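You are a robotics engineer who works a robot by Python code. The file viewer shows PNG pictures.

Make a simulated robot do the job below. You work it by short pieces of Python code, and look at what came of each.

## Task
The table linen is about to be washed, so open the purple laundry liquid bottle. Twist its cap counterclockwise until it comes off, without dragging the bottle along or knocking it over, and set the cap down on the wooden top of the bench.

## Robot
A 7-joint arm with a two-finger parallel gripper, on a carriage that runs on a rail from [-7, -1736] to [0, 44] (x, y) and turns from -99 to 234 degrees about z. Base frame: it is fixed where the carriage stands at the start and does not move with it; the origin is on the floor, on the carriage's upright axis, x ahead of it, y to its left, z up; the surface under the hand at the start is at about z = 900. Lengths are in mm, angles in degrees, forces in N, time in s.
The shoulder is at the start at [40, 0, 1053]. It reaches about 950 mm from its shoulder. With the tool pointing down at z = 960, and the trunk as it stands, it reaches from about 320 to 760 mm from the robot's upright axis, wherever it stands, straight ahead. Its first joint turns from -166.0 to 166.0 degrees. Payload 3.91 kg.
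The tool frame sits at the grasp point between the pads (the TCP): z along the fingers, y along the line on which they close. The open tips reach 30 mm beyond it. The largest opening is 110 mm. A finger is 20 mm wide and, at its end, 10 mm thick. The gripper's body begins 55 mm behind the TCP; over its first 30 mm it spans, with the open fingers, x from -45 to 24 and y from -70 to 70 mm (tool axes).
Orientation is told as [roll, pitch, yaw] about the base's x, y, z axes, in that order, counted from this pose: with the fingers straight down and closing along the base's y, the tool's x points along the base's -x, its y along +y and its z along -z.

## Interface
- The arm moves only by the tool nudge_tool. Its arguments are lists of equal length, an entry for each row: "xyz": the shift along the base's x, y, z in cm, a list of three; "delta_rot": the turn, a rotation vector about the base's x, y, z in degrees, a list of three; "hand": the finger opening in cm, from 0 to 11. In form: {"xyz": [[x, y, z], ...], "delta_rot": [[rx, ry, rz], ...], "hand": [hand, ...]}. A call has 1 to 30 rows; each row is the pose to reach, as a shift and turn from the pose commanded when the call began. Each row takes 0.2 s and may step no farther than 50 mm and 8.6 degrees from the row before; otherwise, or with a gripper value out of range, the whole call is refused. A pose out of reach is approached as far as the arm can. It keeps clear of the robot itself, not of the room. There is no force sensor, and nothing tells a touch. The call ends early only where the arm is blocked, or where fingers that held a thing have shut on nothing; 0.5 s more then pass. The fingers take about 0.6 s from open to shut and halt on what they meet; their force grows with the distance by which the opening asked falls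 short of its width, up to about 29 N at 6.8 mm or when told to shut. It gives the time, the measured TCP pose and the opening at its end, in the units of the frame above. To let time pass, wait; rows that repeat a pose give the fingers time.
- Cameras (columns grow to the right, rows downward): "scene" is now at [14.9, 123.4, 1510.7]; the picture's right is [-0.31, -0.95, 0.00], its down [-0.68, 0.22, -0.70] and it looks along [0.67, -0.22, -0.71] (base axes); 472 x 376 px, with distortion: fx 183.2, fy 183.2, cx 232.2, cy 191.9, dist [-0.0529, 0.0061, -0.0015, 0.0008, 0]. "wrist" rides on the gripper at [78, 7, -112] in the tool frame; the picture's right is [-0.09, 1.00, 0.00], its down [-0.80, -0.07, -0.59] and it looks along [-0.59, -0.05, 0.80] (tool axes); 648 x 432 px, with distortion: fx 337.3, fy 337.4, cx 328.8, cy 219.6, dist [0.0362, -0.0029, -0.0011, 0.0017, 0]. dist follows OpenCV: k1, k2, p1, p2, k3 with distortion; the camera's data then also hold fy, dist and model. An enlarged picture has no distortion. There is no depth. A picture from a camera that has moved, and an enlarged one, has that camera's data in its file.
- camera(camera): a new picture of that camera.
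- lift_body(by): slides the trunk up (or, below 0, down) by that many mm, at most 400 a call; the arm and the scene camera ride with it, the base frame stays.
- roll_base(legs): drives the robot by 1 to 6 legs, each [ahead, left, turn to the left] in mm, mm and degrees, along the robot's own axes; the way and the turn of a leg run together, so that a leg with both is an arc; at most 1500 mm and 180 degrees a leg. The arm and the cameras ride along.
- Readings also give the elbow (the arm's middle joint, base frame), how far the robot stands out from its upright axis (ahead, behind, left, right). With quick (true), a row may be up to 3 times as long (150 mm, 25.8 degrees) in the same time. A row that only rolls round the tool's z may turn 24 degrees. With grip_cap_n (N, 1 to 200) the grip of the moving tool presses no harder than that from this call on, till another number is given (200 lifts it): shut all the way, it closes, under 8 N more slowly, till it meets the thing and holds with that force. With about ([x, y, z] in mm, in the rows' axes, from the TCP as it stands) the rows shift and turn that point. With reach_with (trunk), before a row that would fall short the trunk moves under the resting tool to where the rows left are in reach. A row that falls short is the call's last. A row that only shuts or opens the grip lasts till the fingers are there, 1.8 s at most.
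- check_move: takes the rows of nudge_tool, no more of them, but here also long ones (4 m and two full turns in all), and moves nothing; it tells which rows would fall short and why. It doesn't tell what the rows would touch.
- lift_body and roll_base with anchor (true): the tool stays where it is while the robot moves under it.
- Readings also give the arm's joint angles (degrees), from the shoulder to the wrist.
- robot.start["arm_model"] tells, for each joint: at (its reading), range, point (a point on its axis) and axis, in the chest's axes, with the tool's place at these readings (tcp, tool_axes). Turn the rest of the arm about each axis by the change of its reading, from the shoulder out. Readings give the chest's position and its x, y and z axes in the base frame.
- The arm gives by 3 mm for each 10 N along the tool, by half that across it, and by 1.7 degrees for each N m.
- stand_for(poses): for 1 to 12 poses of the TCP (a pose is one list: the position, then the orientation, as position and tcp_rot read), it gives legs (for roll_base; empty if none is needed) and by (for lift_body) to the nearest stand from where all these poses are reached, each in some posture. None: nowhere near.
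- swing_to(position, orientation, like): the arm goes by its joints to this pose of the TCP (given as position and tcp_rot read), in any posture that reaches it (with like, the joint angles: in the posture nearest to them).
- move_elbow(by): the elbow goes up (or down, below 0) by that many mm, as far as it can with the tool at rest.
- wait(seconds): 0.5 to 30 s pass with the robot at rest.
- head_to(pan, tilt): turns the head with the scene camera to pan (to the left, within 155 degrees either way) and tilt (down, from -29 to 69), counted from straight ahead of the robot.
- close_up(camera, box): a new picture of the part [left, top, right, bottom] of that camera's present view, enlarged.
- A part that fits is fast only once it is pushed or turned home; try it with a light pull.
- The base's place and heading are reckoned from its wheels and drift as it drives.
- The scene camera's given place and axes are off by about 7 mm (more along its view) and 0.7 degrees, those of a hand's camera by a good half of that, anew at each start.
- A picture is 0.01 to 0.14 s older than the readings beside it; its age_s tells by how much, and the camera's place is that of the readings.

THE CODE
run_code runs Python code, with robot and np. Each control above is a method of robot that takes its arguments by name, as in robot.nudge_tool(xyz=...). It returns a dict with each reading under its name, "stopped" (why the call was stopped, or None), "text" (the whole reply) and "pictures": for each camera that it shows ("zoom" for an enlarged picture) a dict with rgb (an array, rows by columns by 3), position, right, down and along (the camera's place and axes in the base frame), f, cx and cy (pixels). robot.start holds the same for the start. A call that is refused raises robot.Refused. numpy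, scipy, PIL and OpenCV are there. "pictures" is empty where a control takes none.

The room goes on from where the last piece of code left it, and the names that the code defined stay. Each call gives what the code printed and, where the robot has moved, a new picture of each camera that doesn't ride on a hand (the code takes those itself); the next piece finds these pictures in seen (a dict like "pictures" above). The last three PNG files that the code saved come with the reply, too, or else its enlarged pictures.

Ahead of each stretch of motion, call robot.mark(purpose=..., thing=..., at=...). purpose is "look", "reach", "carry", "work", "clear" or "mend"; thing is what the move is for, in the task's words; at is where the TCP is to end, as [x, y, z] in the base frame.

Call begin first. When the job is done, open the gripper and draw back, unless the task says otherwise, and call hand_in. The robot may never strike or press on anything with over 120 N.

Request:
begin()

```text
The code runs in /workdir/runs/start0.
time: 0.0
position: [384.4, 161.6, 1345.2]
tcp_rot: [0.0, -0.1, 0.0]
gripper_width: 110.0
joint angles: [5.3, -0.1, 30.4, 77.2, 0.1, 102.9, 25.1]
elbow: [74.3, 19.4, 1434.1]
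trunk travel left (down, up): [-498.0, 92.0]
robot x, y, heading: [-2.5, 4.5, -0.1]
stands out: [435.0, 209.0, 255.0, 1946.0]
chest position: [0.4, -0.6, 1053.0]
chest axes: [[1.0, 0.0, 0.0], [0.0, 1.0, 0.0], [0.0, 0.0, 1.0]]
head pan, tilt: [-17.9, 45.6]
at 0 s; pictures: scene
```

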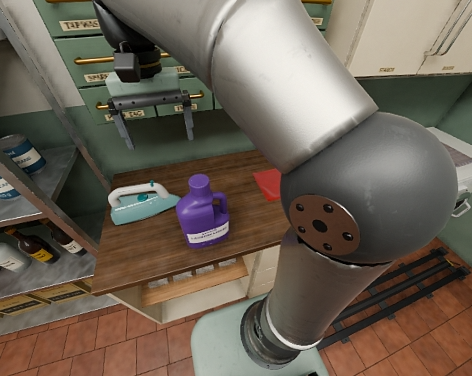

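```python
from PIL import Image
import json
print({k:v for k,v in robot.start.items() if k not in('pictures',)})
s=robot.camera(camera='scene')['pictures']['scene']
w=robot.camera(camera='wrist')['pictures']['wrist']
print({k:v for k,v in s.items() if k!='rgb'});print({k:v for k,v in w.items() if k!='rgb'})
Image.fromarray(s['rgb']).resize((1416,1128),Image.LANCZOS).save('s0.png')
Image.fromarray(w['rgb']).resize((1296,864),Image.LANCZOS).save('w0.png')
z=robot.close_up(camera='scene',box=[160,160,260,260])['pictures']['zoom']
print({k:v for k,v in z.items() if k!='rgb'},z['rgb'].shape)
Image.fromarray(z['rgb']).save('z0.png')
s0,w0,z0=s,w,z
```

```text
{'stopped': None, 'text': 'time: 0.0\nposition: [384.4, 161.6, 1345.2]\ntcp_rot: [0.0, -0.1, 0.0]\ngripper_width: 110.0\njoint angles: [5.3, -0.1, 30.4, 77.2, 0.1, 102.9, 25.1]\nelbow: [74.3, 19.4, 1434.1]\ntrunk travel left (down, up): [-498.0, 92.0]\nrobot x, y, heading: [-2.5, 4.5, -0.1]\nstands out: [435.0, 209.0, 255.0, 1946.0]\nchest position: [0.4, -0.6, 1053.0]\nchest axes: [[1.0, 0.0, 0.0], [0.0, 1.0, 0.0], [0.0, 0.0, 1.0]]\nhead pan, tilt: [-17.9, 45.6]', 'time': 0.0, 'position': [384.4, 161.6, 1345.2], 'tcp_rot': [0.0, -0.1, 0.0], 'gripper_width': 110.0, 'joint angles': [5.3, -0.1, 30.4, 77.2, 0.1, 102.9, 25.1], 'elbow': [74.3, 19.4, 1434.1], 'trunk travel left (down, up)': [-498.0, 92.0], 'robot x, y, heading': [-2.5, 4.5, -0.1], 'stands out': [435.0, 209.0, 255.0, 1946.0], 'chest position': [0.4, -0.6, 1053.0], 'chest axes': [[1.0, 0.0, 0.0], [0.0, 1.0, 0.0], [0.0, 0.0, 1.0]], 'head pan, tilt': [-17.9, 45.6], 'arm_model': {'at': [5.27, -0.14, 30.38, 77.24, 0.09, 102.88, 25.13], 'range': [[-164.0, 164.0], [-84.0, 118.0], [-147.0, 147.0], [2.0, 147.0], [-164.0, 164.0], [-115.0, 115.0], [-172.0, 172.0]], 'point':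 [[40.0, 0.0, -160.0], [40.0, 0.0, 0.0], [39.7, 0.0, 114.0], [73.3, 16.1, 380.1], [167.3, 60.3, 442.6], [383.4, 161.6, 497.2], [383.4, 161.6, 427.2]], 'axis': [[0.0, 0.0, -1.0], [0.0918, 0.9958, 0.0], [-0.0024, 0.0002, 1.0], [-0.4244, 0.9055, -0.0012], [0.8826, 0.4139, 0.223], [-0.4247, 0.9054, 0.0003], [0.0, 0.0003, -1.0]], 'slides': [False, False, False, False, False, False, False], 'tcp': [383.4, 161.7, 292.2], 'tool_axes': [[-1.0, 0.0, 0.0], [0.0, 1.0, 0.0003], [0.0, 0.0003, -1.0]]}}
{'position': array([  14.9,  123.4, 1510.7]), 'right': array([-0.3078, -0.9514,  0.    ]), 'down': array([-0.6802,  0.2201, -0.6992]), 'along': array([ 0.6652, -0.2152, -0.715 ]), 'f': 183.2, 'cx': 232.2, 'cy': 191.9, 'fy': 183.2, 'dist': array([-0.0529,  0.0061, -0.0015,  0.0008,  0.    ]), 'model': 'radial', 'age_s': 0.106}
{'position': array([ 305.8,  168.4, 1456.3]), 'right': array([ 8.820e-02,  9.961e-01, -5.000e-04]), 'down': array([ 0.8001, -0.0705,  0.5956]), 'along': array([ 0.5933, -0.053 , -0.8032]), 'f': 337.3, 'cx': 328.8, 'cy': 219.6, 'fy': 337.4, 'dist': array([ 0.0362, -0.0029, -0.0011,  0.0017,  0.    ]), 'model': 'radial', 'age_s': 0.106}
{'position': array([  14.9,  123.4, 1510.7]), 'right': array([-0.3078, -0.9514,  0.    ]), 'down': array([-0.6802,  0.2201, -0.6992]), 'along': array([ 0.6652, -0.2152, -0.715 ]), 'f': 679.1, 'cx': 320.1, 'cy': 119.0, 'age_s': 0.106} (376, 472, 3)
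at 0 s; pictures: s0.png, w0.png, z0.png
```

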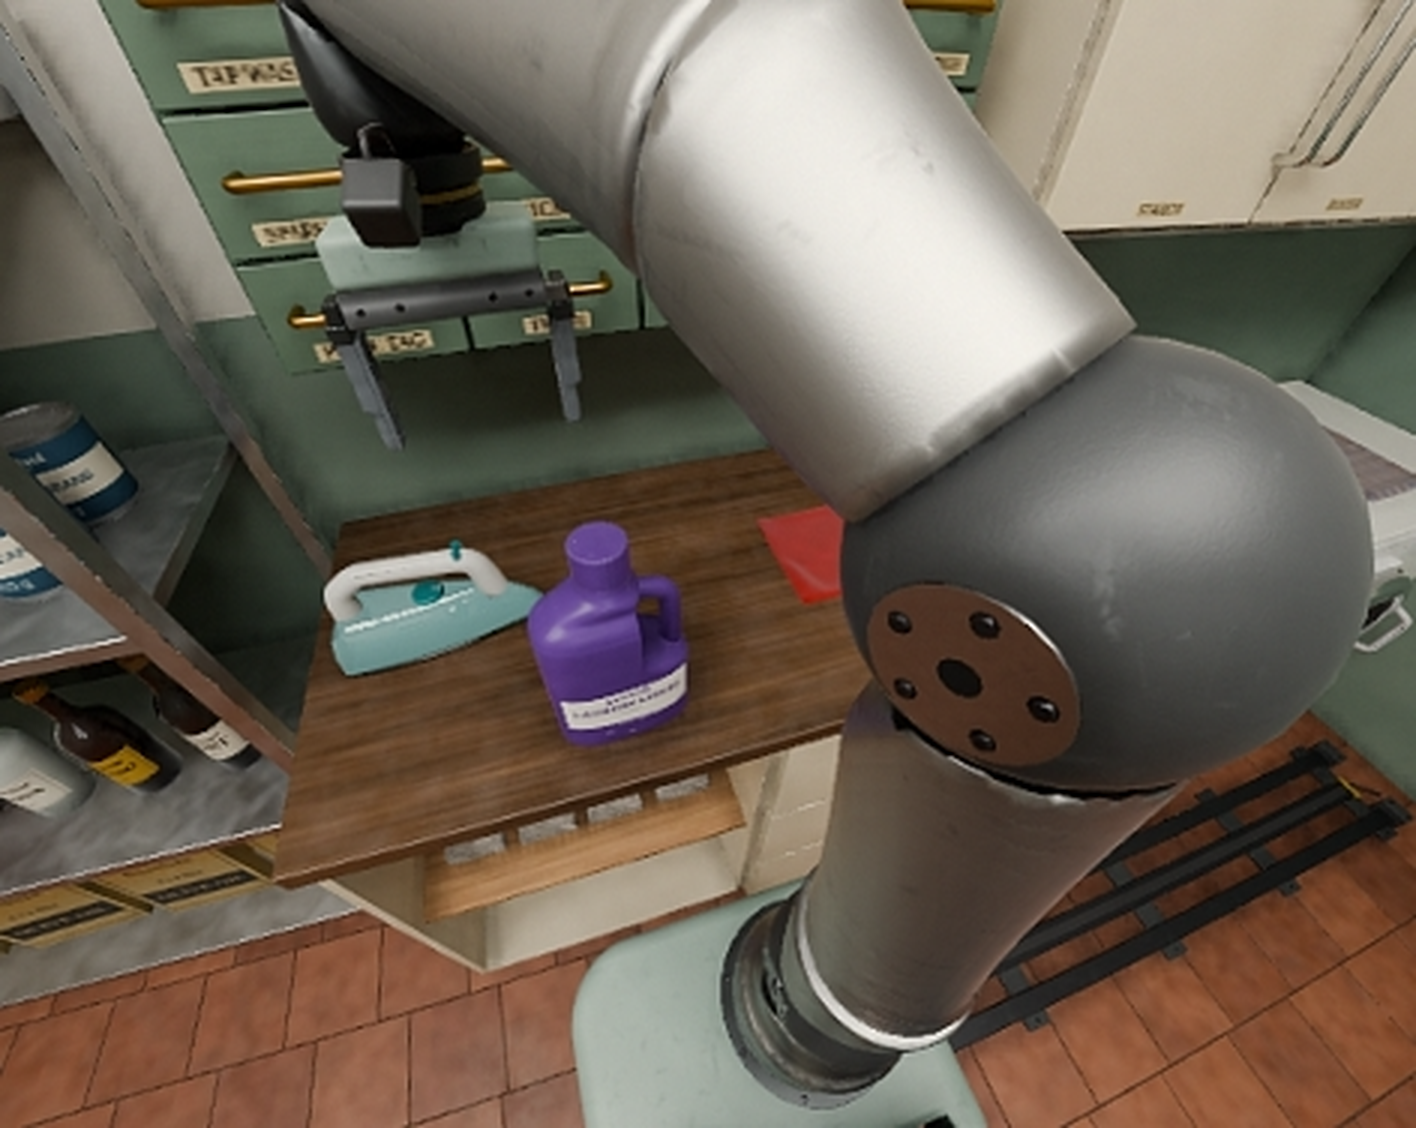

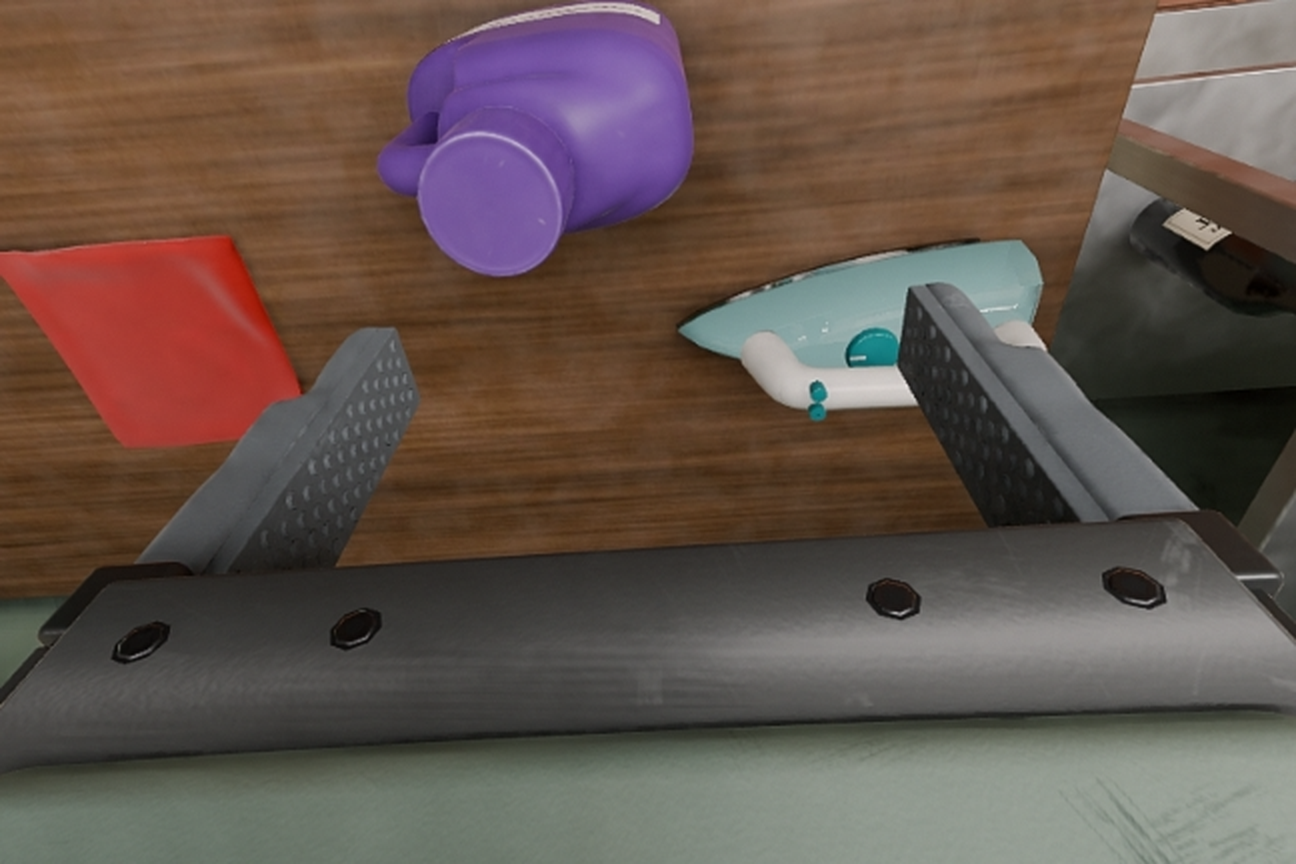

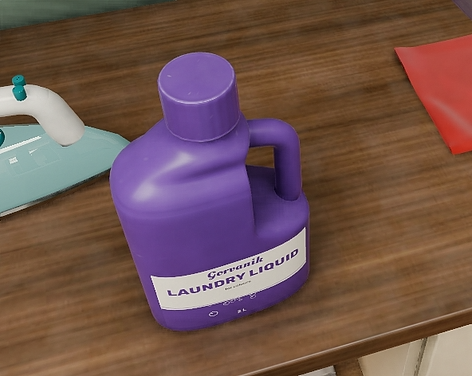

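```python
z1=robot.close_up(camera='scene',box=[175,165,225,205])['pictures']['zoom']
z2=robot.close_up(camera='wrist',box=[170,0,380,150])['pictures']['zoom']
z3=robot.close_up(camera='scene',box=[170,205,240,255])['pictures']['zoom']
for n,z in (('z1',z1),('z2',z2),('z3',z3)):
    print({k:v for k,v in z.items() if k!='rgb'},z['rgb'].shape)
    h,wd=z['rgb'].shape[:2]
    Image.fromarray(z['rgb']).resize((wd*2,h*2),Image.LANCZOS).save(n+'.png')
```

```text
{'position': array([  14.9,  123.4, 1510.7]), 'right': array([-0.3078, -0.9514,  0.    ]), 'down': array([-0.6802,  0.2201, -0.6992]), 'along': array([ 0.6652, -0.2152, -0.715 ]), 'f': 1711.0, 'cx': 538.1, 'cy': 252.8, 'age_s': 0.106} (376, 472, 3)
{'position': array([ 305.8,  168.4, 1456.3]), 'right': array([ 8.820e-02,  9.961e-01, -5.000e-04]), 'down': array([ 0.8001, -0.0705,  0.5956]), 'along': array([ 0.5933, -0.053 , -0.8032]), 'f': 1001.4, 'cx': 482.2, 'cy': 640.8, 'age_s': 0.106} (436, 648, 3)
{'position': array([  14.9,  123.4, 1510.7]), 'right': array([-0.3078, -0.9514,  0.    ]), 'down': array([-0.6802,  0.2201, -0.6992]), 'along': array([ 0.6652, -0.2152, -0.715 ]), 'f': 1218.7, 'cx': 420.0, 'cy': -68.7, 'age_s': 0.106} (376, 472, 3)
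at 0 s; pictures: z1.png, z2.png, z3.png
```

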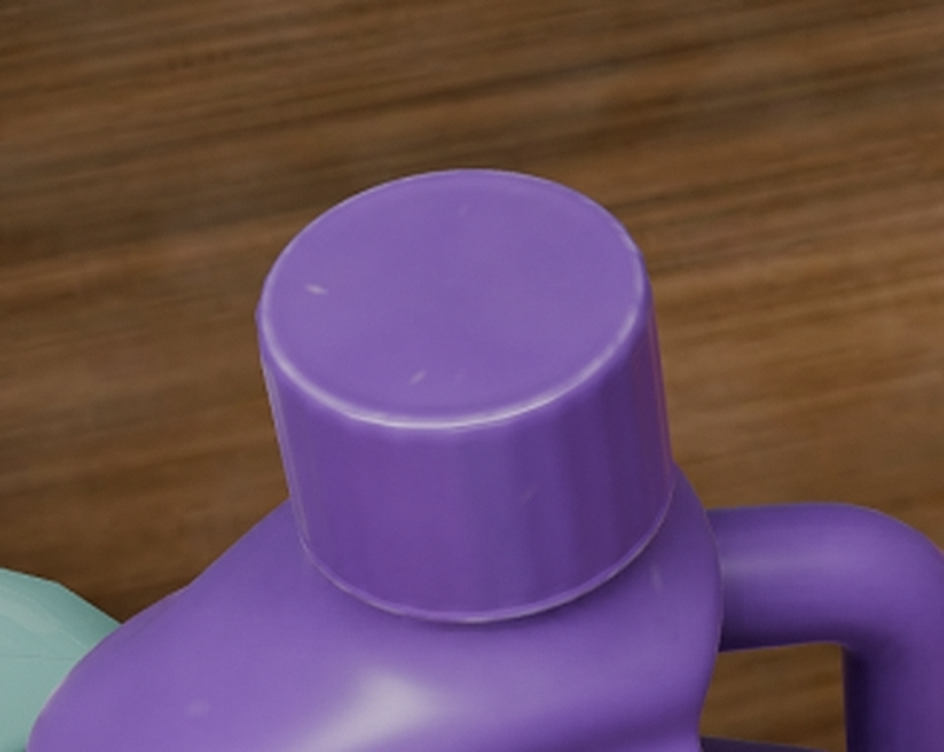

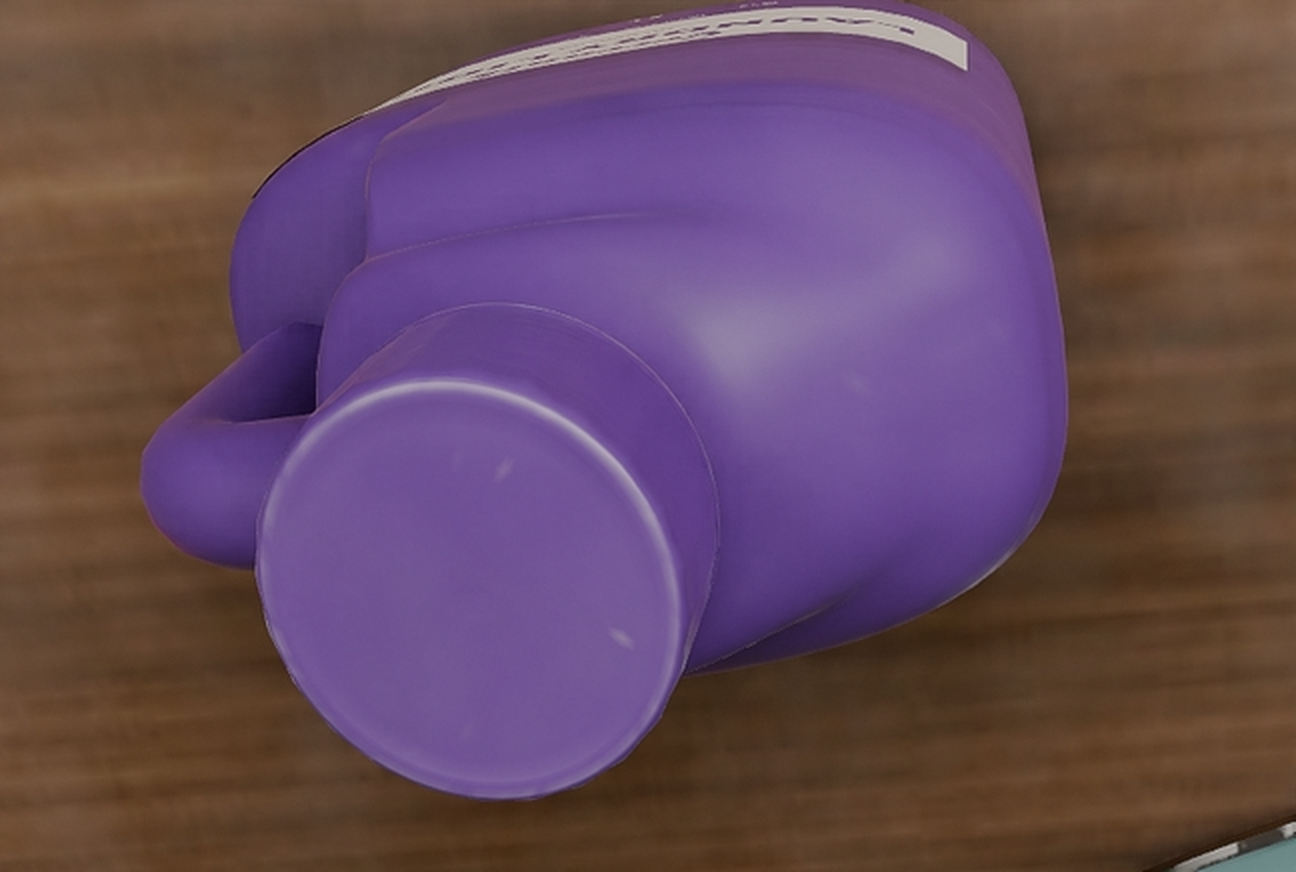

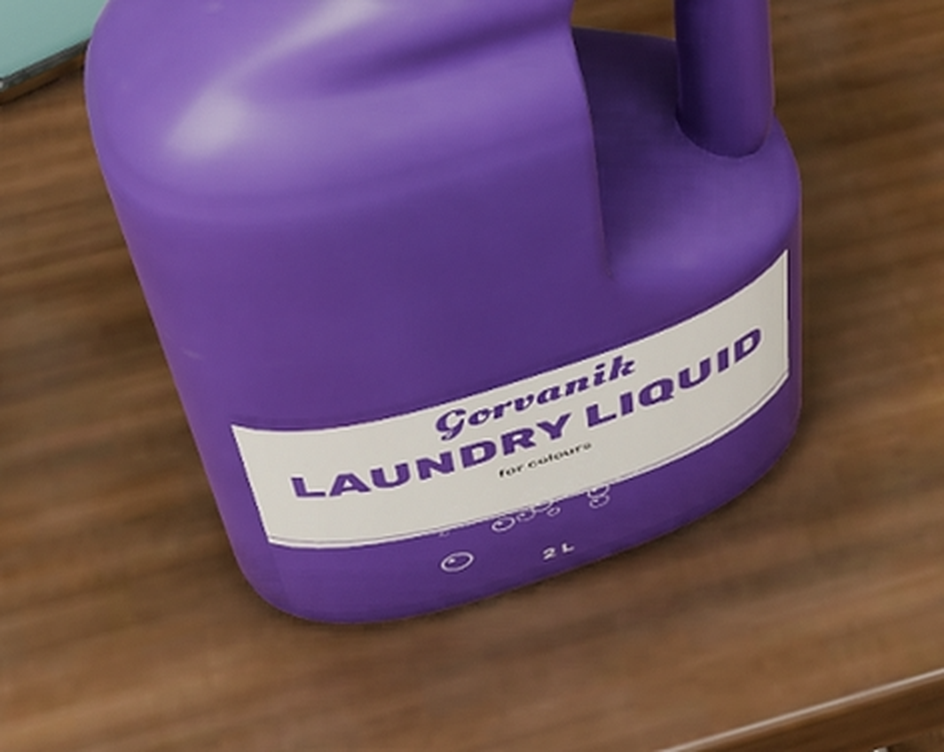

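```python
import cv2
def ray(p,u,v):
    if 'dist' in p:
        K=np.array([[p['f'],0,p['cx']],[0,p.get('fy',p['f']),p['cy']],[0,0,1]])
        x,y=cv2.undistortPoints(np.array([[[u,v]]],float),K,np.array(p['dist']))[0,0]
    else: x,y=(u-p['cx'])/p['f'],(v-p['cy'])/p['f']
    d=np.array(p['right'])*x+np.array(p['down'])*y+np.array(p['along'])
    return np.array(p['position'],float),d/np.linalg.norm(d)
def tri(*rs):
    A=np.zeros((3,3));b=np.zeros(3)
    for o,d in rs:
        M=np.eye(3)-np.outer(d,d);A+=M;b+=M@o
    P=np.linalg.solve(A,b)
    return P.round(1),[round(np.linalg.norm(np.cross(P-o,d)),1) for o,d in rs]
def onz(p,u,v,z):
    o,d=ray(p,u,v);return o+d*(z-o[2])/d[2]
def proj(p,P):
    q=np.array(P)-p['position'];c=np.array([q@p['right'],q@p['down'],q@p['along']])
    if 'dist' in p:
        K=np.array([[p['f'],0,p['cx']],[0,p.get('fy',p['f']),p['cy']],[0,0,1]])
        return cv2.projectPoints(c.reshape(1,3),np.zeros(3),np.zeros(3),K,np.array(p['dist']))[0][0,0]
    return np.array([p['cx']+p['f']*c[0]/c[2],p['cy']+p['f']*c[1]/c[2]])
print(tri(ray(z1,316/2,289/2),ray(z2,621/2,637/2)))
print(tri(ray(z1,418/2,377/2),ray(z2,505/2,469/2)))
print(tri(ray(z1,452/2,297/2),ray(z2,469/2,588/2)))
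print('cloth',tri(ray(s0,759/3,519/3),ray(w0,232/2,237/2)),tri(ray(s0,759/3,519/3),ray(w0,310/2,435/2)),tri(ray(s0,806/3,602/3),ray(w0,232/2,237/2)))
print('cloth',tri(ray(z0,453,154),ray(w0,232/2,237/2)))
def circ(P):
    P=np.array(P)[:,:2];A=np.c_[2*P,np.ones(len(P))];c=np.linalg.lstsq(A,(P**2).sum(1),rcond=None)[0]
    return c[:2].round(1),round(2*np.sqrt(c[2]+c[0]**2+c[1]**2),1)
for Z in (1150,1160,1170,1180):
    print(Z,circ([onz(z1,u/2,v/2,Z) for u,v in [(258,315),(300,225),(470,170),(600,203),(648,280),(570,393),(430,430),(310,395)]]),
      circ([onz(z2,u/2,v/2,Z) for u,v in [(256,560),(312,422),(440,378),(600,440),(683,620),(640,745),(520,799),(340,732)]]))
```

```text
(array([ 393.3,  114.1, 1184.2]), [np.float64(0.7), np.float64(0.7)])
(array([ 370.1,  103.5, 1184.8]), [np.float64(0.8), np.float64(0.8)])
(array([ 384.5,   95.7, 1185.5]), [np.float64(1.1), np.float64(1.1)])
cloth (array([ 408.4,  -60.2, 1139.4]), [np.float64(14.6), np.float64(14.6)]) (array([ 663.8, -200. ,  919.8]), [np.float64(5.0), np.float64(5.0)]) (array([ 474.4, -194.6,  909.6]), [np.float64(1.2), np.float64(1.2)])
cloth (array([ 473.6, -192.5,  909.2]), [np.float64(3.3), np.float64(3.3)])
1150 (array([424.9,  93.5]), np.float64(60.8)) (array([397.2,  85.1]), np.float64(64.0))
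1160 (array([413.5,  94.4]), np.float64(59.1)) (array([394.2,  87.8]), np.float64(61.9))
1170 (array([402.2,  95.2]), np.float64(57.4)) (array([391.2,  90.5]), np.float64(59.8))
1180 (array([390.8,  96. ]), np.float64(55.7)) (array([388.2,  93.2]), np.float64(57.8))
at 0 s; pictures: none, as the robot has not moved
```

```python
from scipy.spatial.transform import Rotation as Rot
for Z in (1135,1140,1145,1150):
    print(Z,circ([onz(z1,u/2,v/2,Z) for u,v in [(303,545),(340,586),(400,613),(470,622),(560,604),(630,560),(672,495)]]),
      circ([onz(z2,u/2,v/2,Z) for u,v in [(420,320),(500,303),(600,332),(680,405),(718,510),(710,580)]]))
R0=np.diag([-1.,1,-1])
def toolR(rpy): return Rot.from_euler('xyz',rpy,degrees=True).as_matrix()@R0
Rt=toolR(robot.start['tcp_rot']);pt=np.array(robot.start['position'])
for q in [(10,-55,30),(-10,-55,30),(10,55,30),(-10,55,30),(0,0,0),(0,0,30)]:
    print(q,(proj(w0,pt+Rt@np.array(q))*2).round(1))
print('base',[onz(z3,u/2,v/2,903).round() for u,v in [(270,603),(340,624),(520,590),(700,530),(790,455)]])
print('bench',[onz(s0,u/3,v/3,903).round() for u,v in [(275,880),(840,722),(343,522),(770,450)]])
print('iron',[onz(s0,u/3,v/3,903).round() for u,v in [(350,678),(545,612)]])
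print(robot.check_move(xyz=[[0.1,-6.6,-10.5],[0.1,-6.6,-16.5],[0.1,-6.6,-16.5],[0.1,-6.6,-16.5]],delta_rot=[[0,0,-140],[0,0,-140],[0,0,20],[0,0,179]],hand=[8,8,8,8])['text'])
a=robot.close_up(camera='wrist',box=[110,140,260,240])['pictures']['zoom']
b=robot.close_up(camera='wrist',box=[410,120,560,220])['pictures']['zoom']
for n,z in (('a',a),('b',b)):
    h,wd=z['rgb'].shape[:2]
    Image.fromarray(z['rgb']).resize((wd*2,h*2),Image.LANCZOS).save(n+'.png')
fa,fb=a,b
```

```text
1135 (array([397.4,  95.7]), np.float64(58.5)) (array([389. ,  92.2]), np.float64(60.0))
1140 (array([392.3,  96. ]), np.float64(57.7)) (array([387.7,  93.3]), np.float64(59.1))
1145 (array([387.2,  96.4]), np.float64(56.9)) (array([386.4,  94.5]), np.float64(58.1))
1150 (array([382.2,  96.8]), np.float64(56.1)) (array([385.2,  95.7]), np.float64(57.2))
(10, -55, 30) [419.1 332.4]
(-10, -55, 30) [443.1 404.2]
(10, 55, 30) [900.7 293.1]
(-10, 55, 30) [890.  370.6]
(0, 0, 0) [658.7 425.3]
(0, 0, 30) [658.6 352.3]
base [array([363., 172., 903.]), array([351., 155., 903.]), array([346., 107., 903.]), array([348.,  56., 903.]), array([363.,  26., 903.])]
bench [array([294., 492., 903.]), array([ 285., -150.,  903.]), array([896., 490., 903.]), array([ 869., -307.,  903.])]
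iron [array([540., 440., 903.]), array([578., 174., 903.])]
every row is in reach
at 0 s; pictures: scene, a.png, b.png
```

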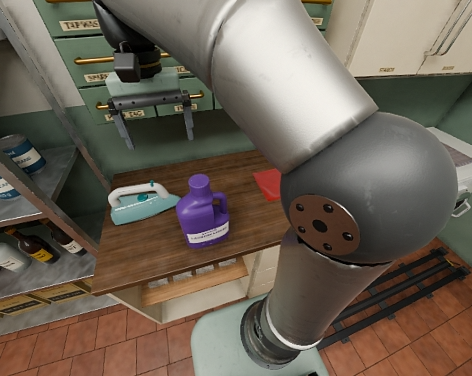

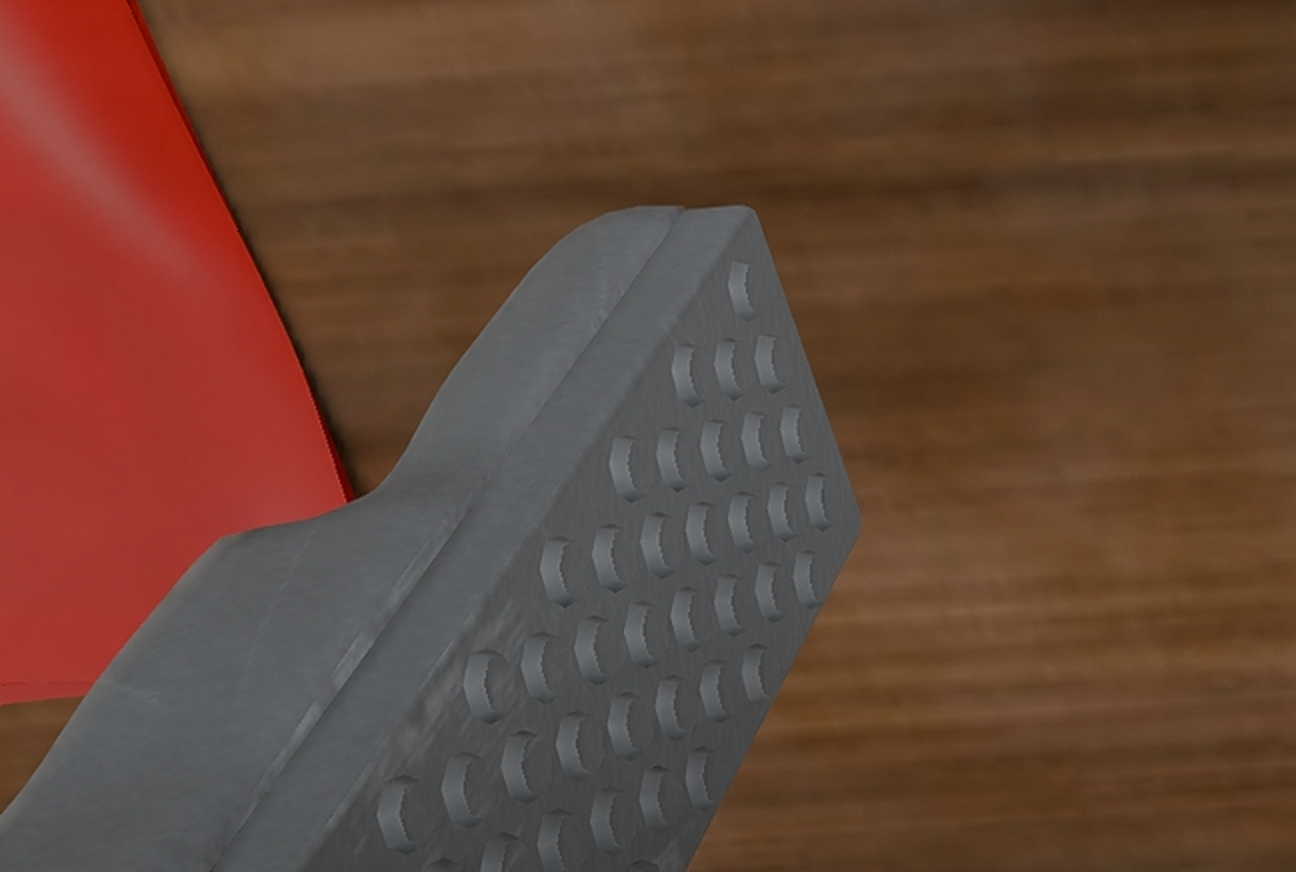

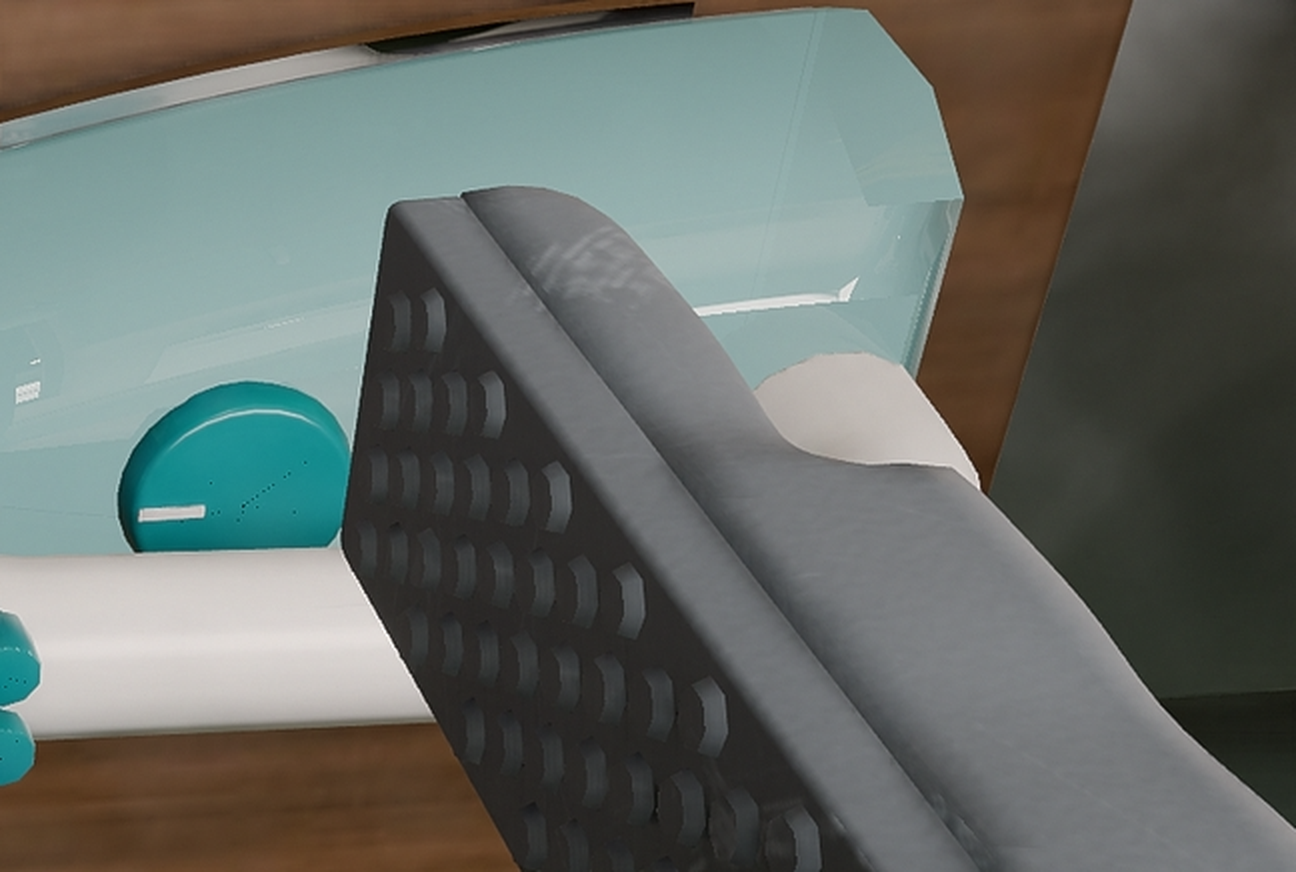

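```python
cmd={'p':np.array([384.4,161.6,1345.2]),'yaw':0.,'h':11.}
def show(r):
    print({k:r.get(k) for k in('time','stopped','position','tcp_rot','gripper_width','joint angles','chest position')},'| cmd',cmd['p'].round(1),cmd['yaw'])
def go(p=None,yaw=None,h=None,n=None,**kw):
    p=cmd['p'] if p is None else np.array(p,float);yaw=cmd['yaw'] if yaw is None else yaw;h=cmd['h'] if h is None else h
    d=p-cmd['p'];dy=yaw-cmd['yaw']
    n=n or max(1,int(np.ceil(max(np.linalg.norm(d)/30,abs(dy)/8.4))))
    t=np.arange(1,n+1)/n
    r=robot.nudge_tool(xyz=[(d*k/10).tolist() for k in t],delta_rot=[[0,0,float(dy*k)] for k in t],hand=[float(cmd['h']+(h-cmd['h'])*k) for k in t],**kw)
    cmd.update(p=p,yaw=yaw,h=h);show(r);return r
def save(p,n,k=2):
    h,wd=p['rgb'].shape[:2];Image.fromarray(p['rgb']).resize((int(wd*k),int(h*k)),Image.LANCZOS).save(n+'.png')
def capzoom(w,C,m=45):
    pts=np.array([proj(w,np.array(C)+[m*np.cos(a),m*np.sin(a),dz]) for a in np.linspace(0,6.28,16) for dz in(0,-30)])
    box=[max(0,int(pts[:,0].min())),max(0,int(pts[:,1].min())),min(648,int(pts[:,0].max())),min(432,int(pts[:,1].max()))]
    return robot.close_up(camera='wrist',box=box)['pictures']['zoom']
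C=np.array([386.5,95,1184.5])
robot.mark(purpose='reach',thing='cap of the purple laundry liquid bottle',at=[386,95,1182])
r1=go([386,108,1290],-75,9.8)
w1=robot.camera(camera='wrist')['pictures']['wrist'];c1=capzoom(w1,C)
save(w1,'w1');save(c1,'c1')
```

```text
{'time': 2.2, 'stopped': None, 'position': [385.4, 108.7, 1289.2], 'tcp_rot': [-0.1, 0.3, -74.9], 'gripper_width': 98.7, 'joint angles': [11.5, -5.5, 25.9, 91.4, 2.7, 93.6, 89.5], 'chest position': [0.5, -0.6, 1053.0]} | cmd [ 386.  108. 1290.] -75
at 2 s; pictures: scene, w1.png, c1.png
```

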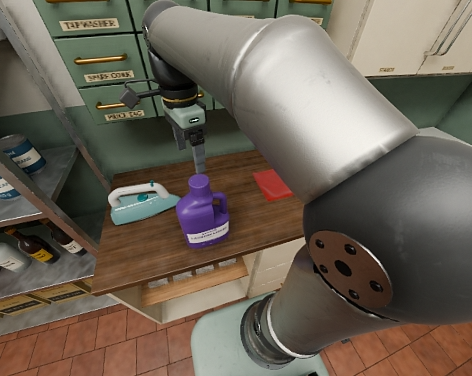

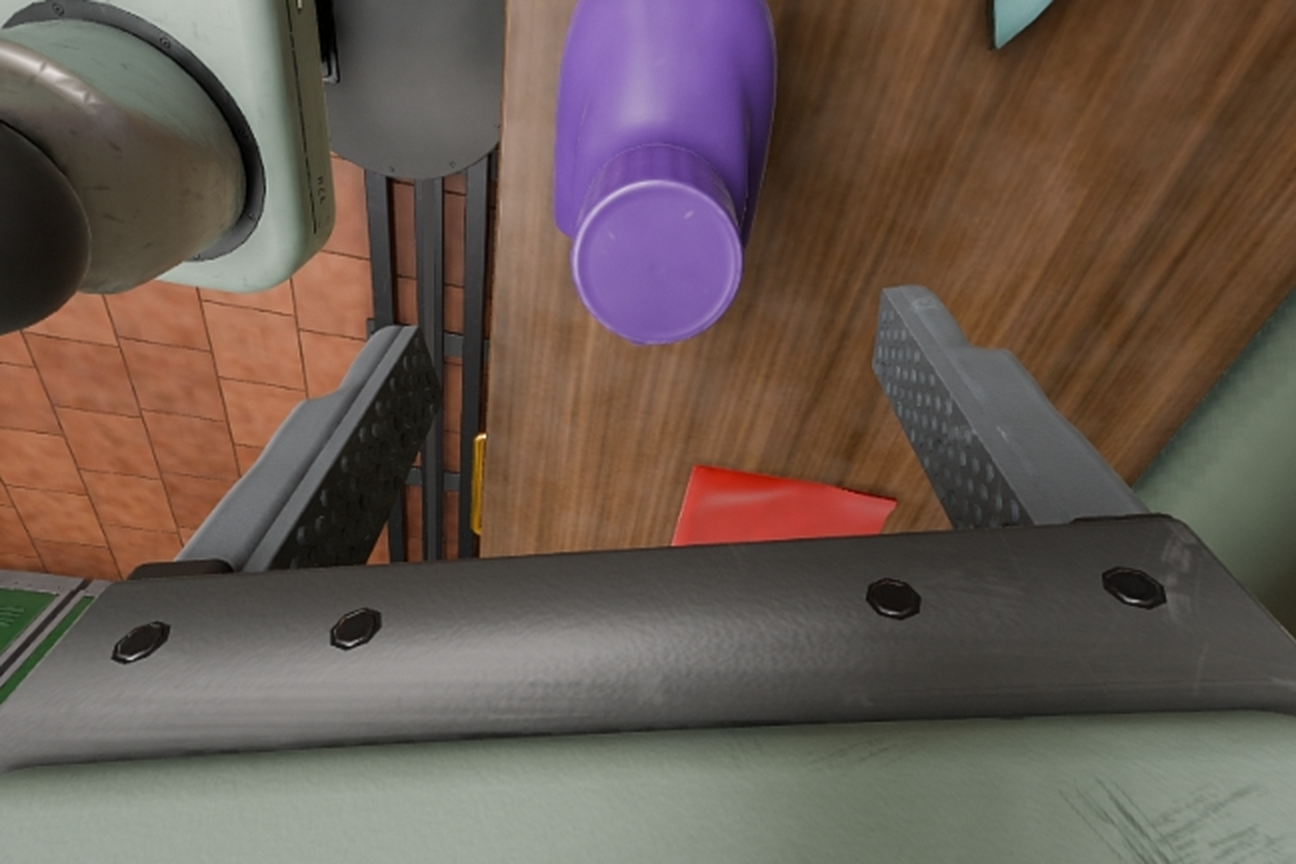

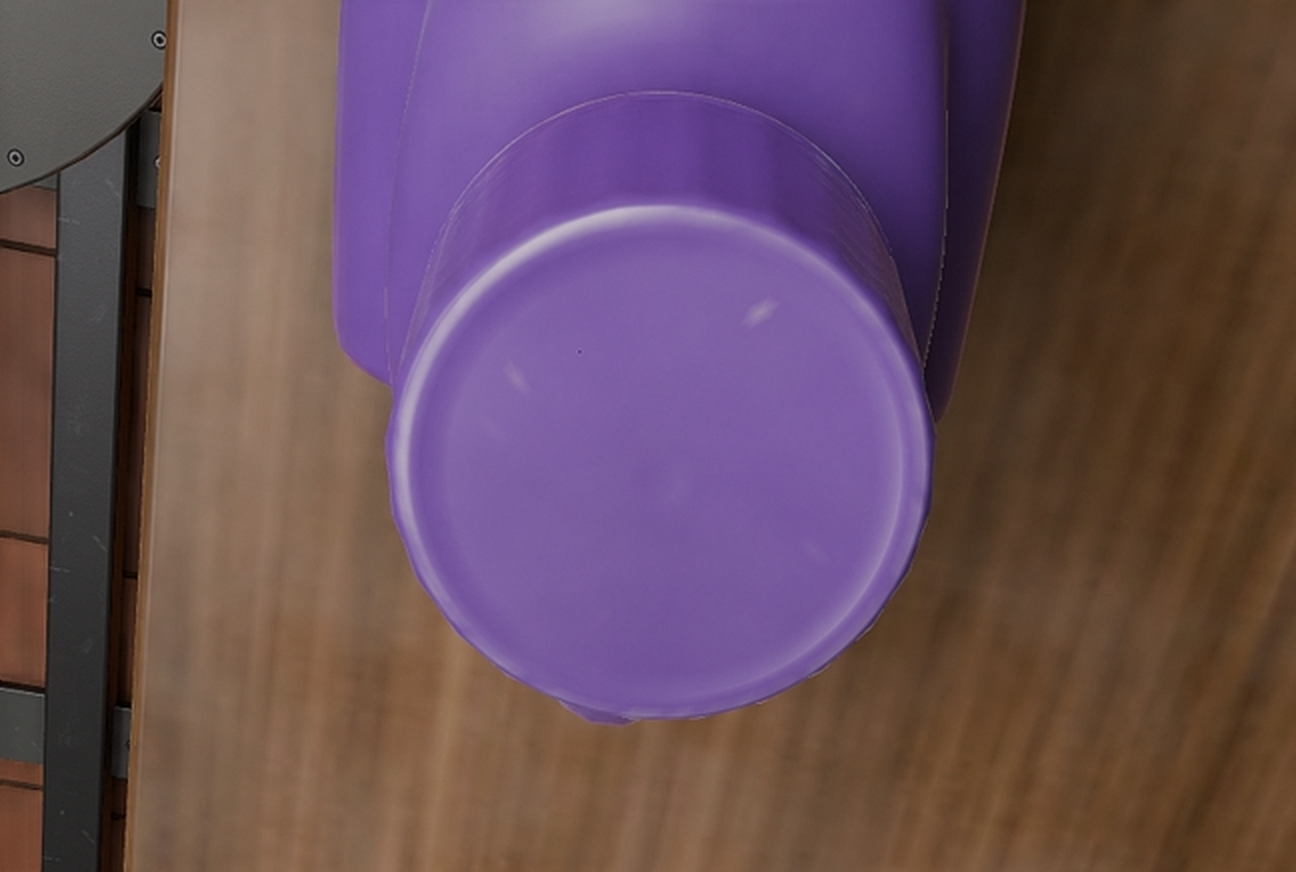

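```python
print(tri(ray(c1,760/2,312/2),ray(z2,621/2,637/2)),tri(ray(c1,516/2,377/2),ray(z2,505/2,469/2)))
r2=go([386,95,1232],-150,8.6)
w2=robot.camera(camera='wrist')['pictures']['wrist'];c2=capzoom(w2,C)
s2=robot.close_up(camera='scene',box=[160,140,245,208])['pictures']['zoom']
save(w2,'w2');save(c2,'c2');save(s2,'s2')
```

```text
(array([ 395.6,  113.3, 1174.4]), [np.float64(2.1), np.float64(2.1)]) (array([ 371.2,  102.7, 1176.6]), [np.float64(2.2), np.float64(2.2)])
{'time': 4.5, 'stopped': None, 'position': [385.6, 95.7, 1232.6], 'tcp_rot': [0.0, 0.1, -150.1], 'gripper_width': 87.1, 'joint angles': [17.0, -7.4, 28.9, 101.9, 3.6, 84.5, 161.4], 'chest position': [0.5, -0.6, 1053.0]} | cmd [ 386.   95. 1232.] -150
at 4 s; pictures: scene, w2.png, c2.png, s2.png
```

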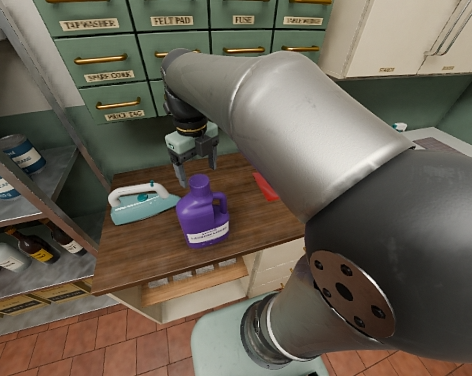

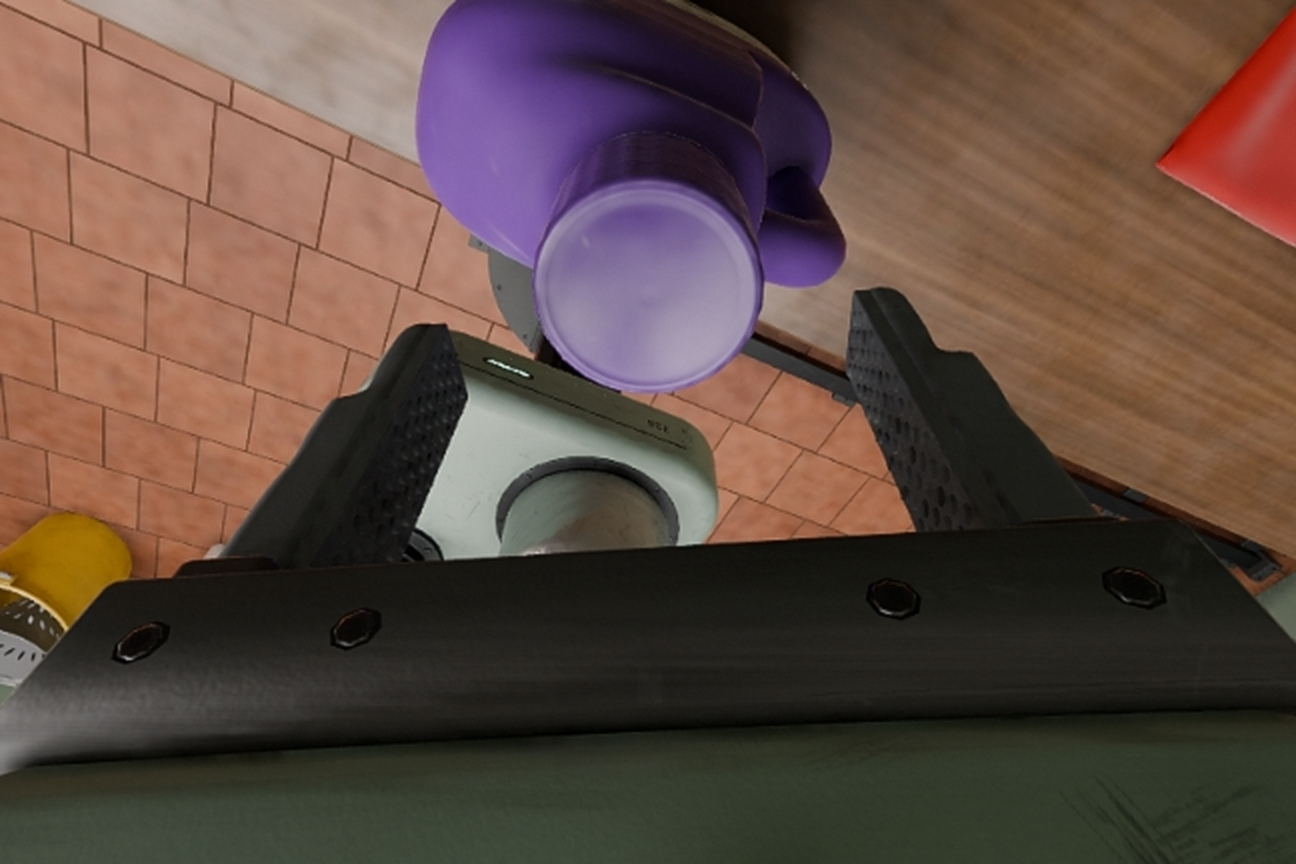

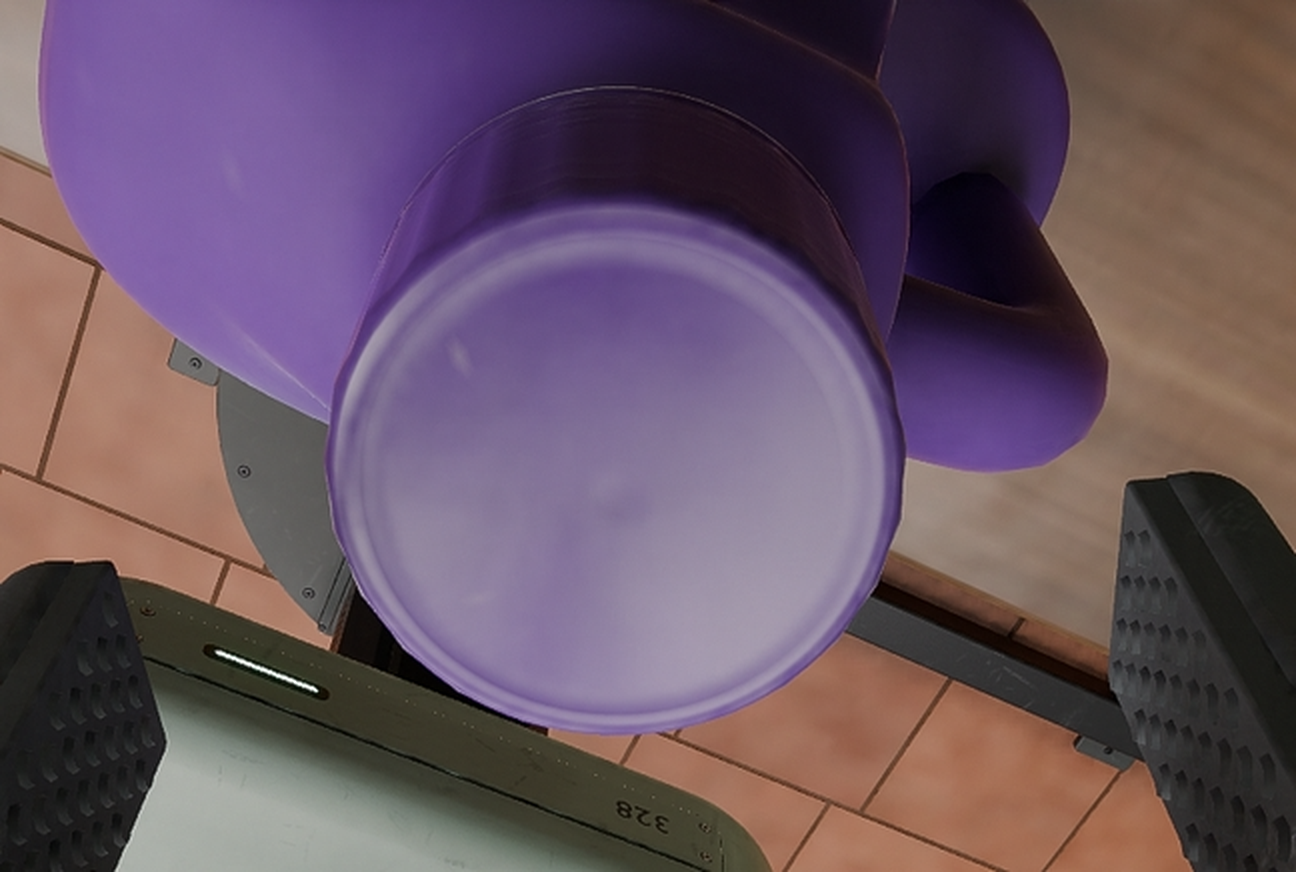

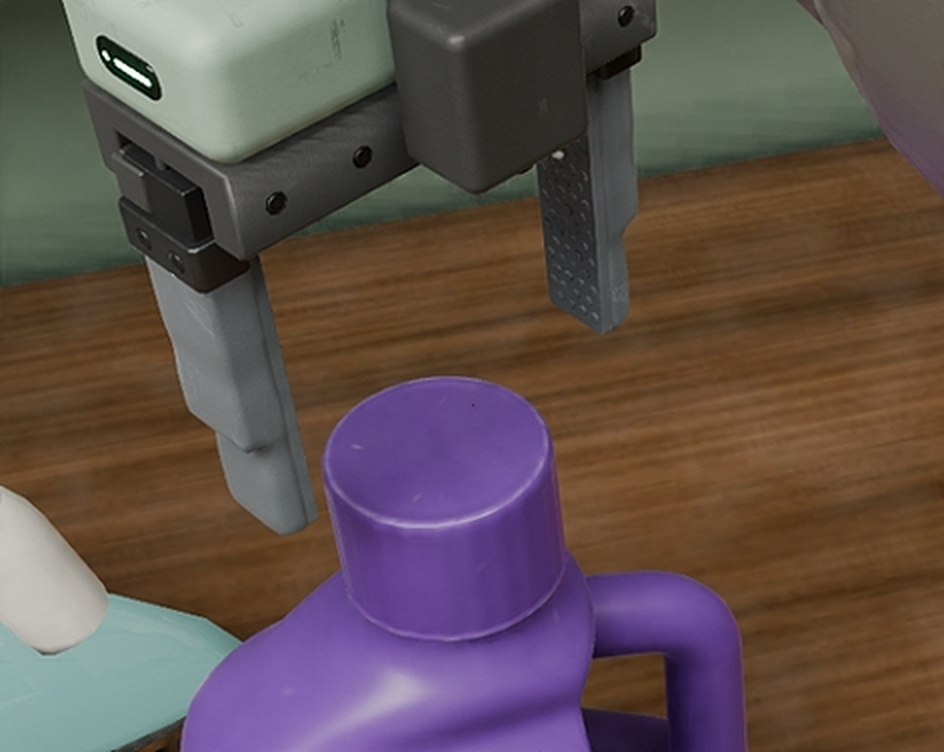

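```python
from scipy.optimize import least_squares
def corr(p,x):
    B=np.c_[p['right'],p['down'],p['along']];B2=B@Rot.from_rotvec(np.radians(x[3:6])).as_matrix()
    q=dict(p);q.update(position=p['position']+B@x[:3],right=B2[:,0],down=B2[:,1],along=B2[:,2]);return q
feat=[[(z2,621,637),(c1,760,312),(c2,459,357)],[(z2,505,469),(c1,516,377),(c2,474,601)],
      [(w0,232,237),(w1,694,465),(w2,1157,165)],[(w1,996,49),(w0,677,329)]]
rim=[(z2,[(420,320),(500,303),(600,332),(680,405),(718,510),(710,580)]),
     (c1,[(440,235),(480,172),(560,113),(660,92),(760,112),(835,168),(880,245)]),
     (c2,[(402,212),(450,152),(530,103),(615,86),(700,102),(780,152),(835,215)])]
tips=[(fa,robot.start,(752,206),(1,-1)),(fa,robot.start,(863,527),(-1,-1)),(fb,robot.start,(388,202),(1,1)),(fb,robot.start,(340,548),(-1,1)),
      (c2,r2,(113,561),(1,-1)),(c2,r2,(167,747),(-1,-1)),(c2,r2,(1127,480),(1,1)),(c2,r2,(1109,680),(-1,1))]
def perp(r,P): return np.cross(P-r[0],r[1])
def res(x,usetips):
    out=list(x[:3]/np.array([3,3,5]))+list(x[3:6]/0.4)
    for i,f in enumerate(feat):
        for p,u,v in f: out+=list(perp(ray(corr(p,x),(u-.5)/2,(v-.5)/2),x[13+3*i:16+3*i])/(0.5 if i<2 else 2))
    for p,pts in rim:
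        for u,v in pts: out.append((np.linalg.norm(onz(corr(p,x),(u-.5)/2,(v-.5)/2,x[8])[:2]-x[6:8])-x[9])/0.7)
    out+=[(x[10]-10)/.5,(x[11])/.7,(x[12]-30)/.7]
    if usetips:
        for p,r,(u,v),(a,b) in tips:
            P=np.array(r['position'])+toolR(r['tcp_rot'])@np.array([a*x[10],b*(r['gripper_width']/2+x[11]),x[12]])
            out+=list(perp(ray(corr(p,x),(u-.5)/2,(v-.5)/2),P)/0.4)
    return np.array(out)
x0=np.r_[np.zeros(6),386,95,1145,28,10,0,30,393,114,1184,370,103,1184,474,-194,909,578,174,910]
for ut in(0,1):
    f=least_squares(res,x0,args=(ut,));sd=np.sqrt(np.diag(np.linalg.inv(f.jac.T@f.jac)))
    np.set_printoptions(suppress=True);print(f.cost,f.x.round(1),sd.round(1))
X=f.x
for p,pts in ((z2,[(256,560),(312,422),(440,378),(600,440),(683,620),(640,745),(520,799),(340,732)]),(c1,[(386,450),(420,585),(520,682),(660,719),(800,682),(900,580),(935,450)]),(c2,[(326,460),(360,590),(470,697),(620,735),(770,692),(870,595),(905,460)])):
    print(circ([onz(corr(p,X),u/2,v/2,X[15]-2) for u,v in pts]))
```

```text
4.029686159490428 [   1.7    2.2    4.1   -0.1    0.     0.1  389.1   97.9 1149.4   28.3
   10.    -0.    30.   395.6  116.6 1190.   373.   106.3 1190.8  473.7
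 -186.5  920.8  578.4  161.6  936.8] [ 0.8  2.5  3.6  0.3  0.3  0.3  0.4  0.4  4.9  0.4  0.5  0.7  0.7  0.4
  0.4  4.3  0.4  0.4  4.3  3.3  9.6 15.4 20.8  2.3 45. ]
14.227097146770504 [   1.1   -0.2    8.1    0.     0.2   -0.   389.    98.  1145.    28.2
    9.8    0.7   29.9  395.4  116.7 1185.7  373.   106.4 1186.4  475.5
 -188.1  912.6  582.6  162.5  922.2] [ 0.5  0.7  1.4  0.2  0.2  0.1  0.3  0.4  2.6  0.4  0.2  0.4  0.7  0.4
  0.4  1.4  0.4  0.4  1.3  2.9  9.5 14.3 21.3  1.9 45.4]
(array([389.9,  97.7]), np.float64(55.5))
(array([388.9,  98.2]), np.float64(55.9))
(array([388.6,  97.6]), np.float64(56.7))
at 4 s; pictures: none, as the robot has not moved
```

```python
C=np.array([389,98,1186.5])
BOX=[160,160,260,260]
def sz(box=BOX): return robot.close_up(camera='scene',box=box)['pictures']['zoom']
LB=[170,205,240,255]
ref=sz(LB)
robot.mark(purpose='reach',thing='cap of the purple laundry liquid bottle',at=[389,98,1184])
d=(np.array([389.3,97.6,1184])-cmd['p'])/10
r=robot.nudge_tool(xyz=[[d[0],d[1],d[2]*.35],[d[0],d[1],d[2]*.75],d.tolist(),d.tolist(),d.tolist()],delta_rot=[[0,0,0]]*5,hand=[8.2,7.6,7.0,6.2,0])
cmd.update(p=np.array([389.3,97.6,1184]),h=0.);show(r)
def bottle_shift():
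    n=sz(LB);g0=cv2.cvtColor(ref['rgb'],cv2.COLOR_RGB2GRAY);g1=cv2.cvtColor(n['rgb'],cv2.COLOR_RGB2GRAY)
    p0=np.float32([[233,426],[270,545],[310,488],[530,440],[745,345],[786,253],[558,551]]).reshape(-1,1,2)/2
    p1,st,e=cv2.calcOpticalFlowPyrLK(g0,g1,p0,None,winSize=(21,21),maxLevel=3)
    print('label shift px (0.55 mm each)',(p1-p0).reshape(-1,2).round(1).astype(float).round(1).tolist());return n
bottle_shift()
w3=robot.camera(camera='wrist')['pictures']['wrist'];save(w3,'w3');s3=sz();save(s3,'s3')
CB=[175,160,225,205];k3=sz(CB);save(k3,'k3')
```

```text
{'time': 6.7, 'stopped': None, 'position': [387.4, 97.9, 1184.1], 'tcp_rot': [0.0, 0.0, -150.2], 'gripper_width': 57.1, 'joint angles': [16.5, -6.3, 29.4, 108.8, 3.2, 76.8, 162.2], 'chest position': [0.4, -0.6, 1053.0]} | cmd [ 389.3   97.6 1184. ] -150
label shift px (0.55 mm each) [[-0.3, 0.4], [-0.3, 0.3], [-0.4, 0.3], [-0.4, 0.4], [-0.2, 0.3], [-0.2, 0.3], [-0.3, 0.3]]
at 7 s; pictures: scene, w3.png, s3.png, k3.png
```

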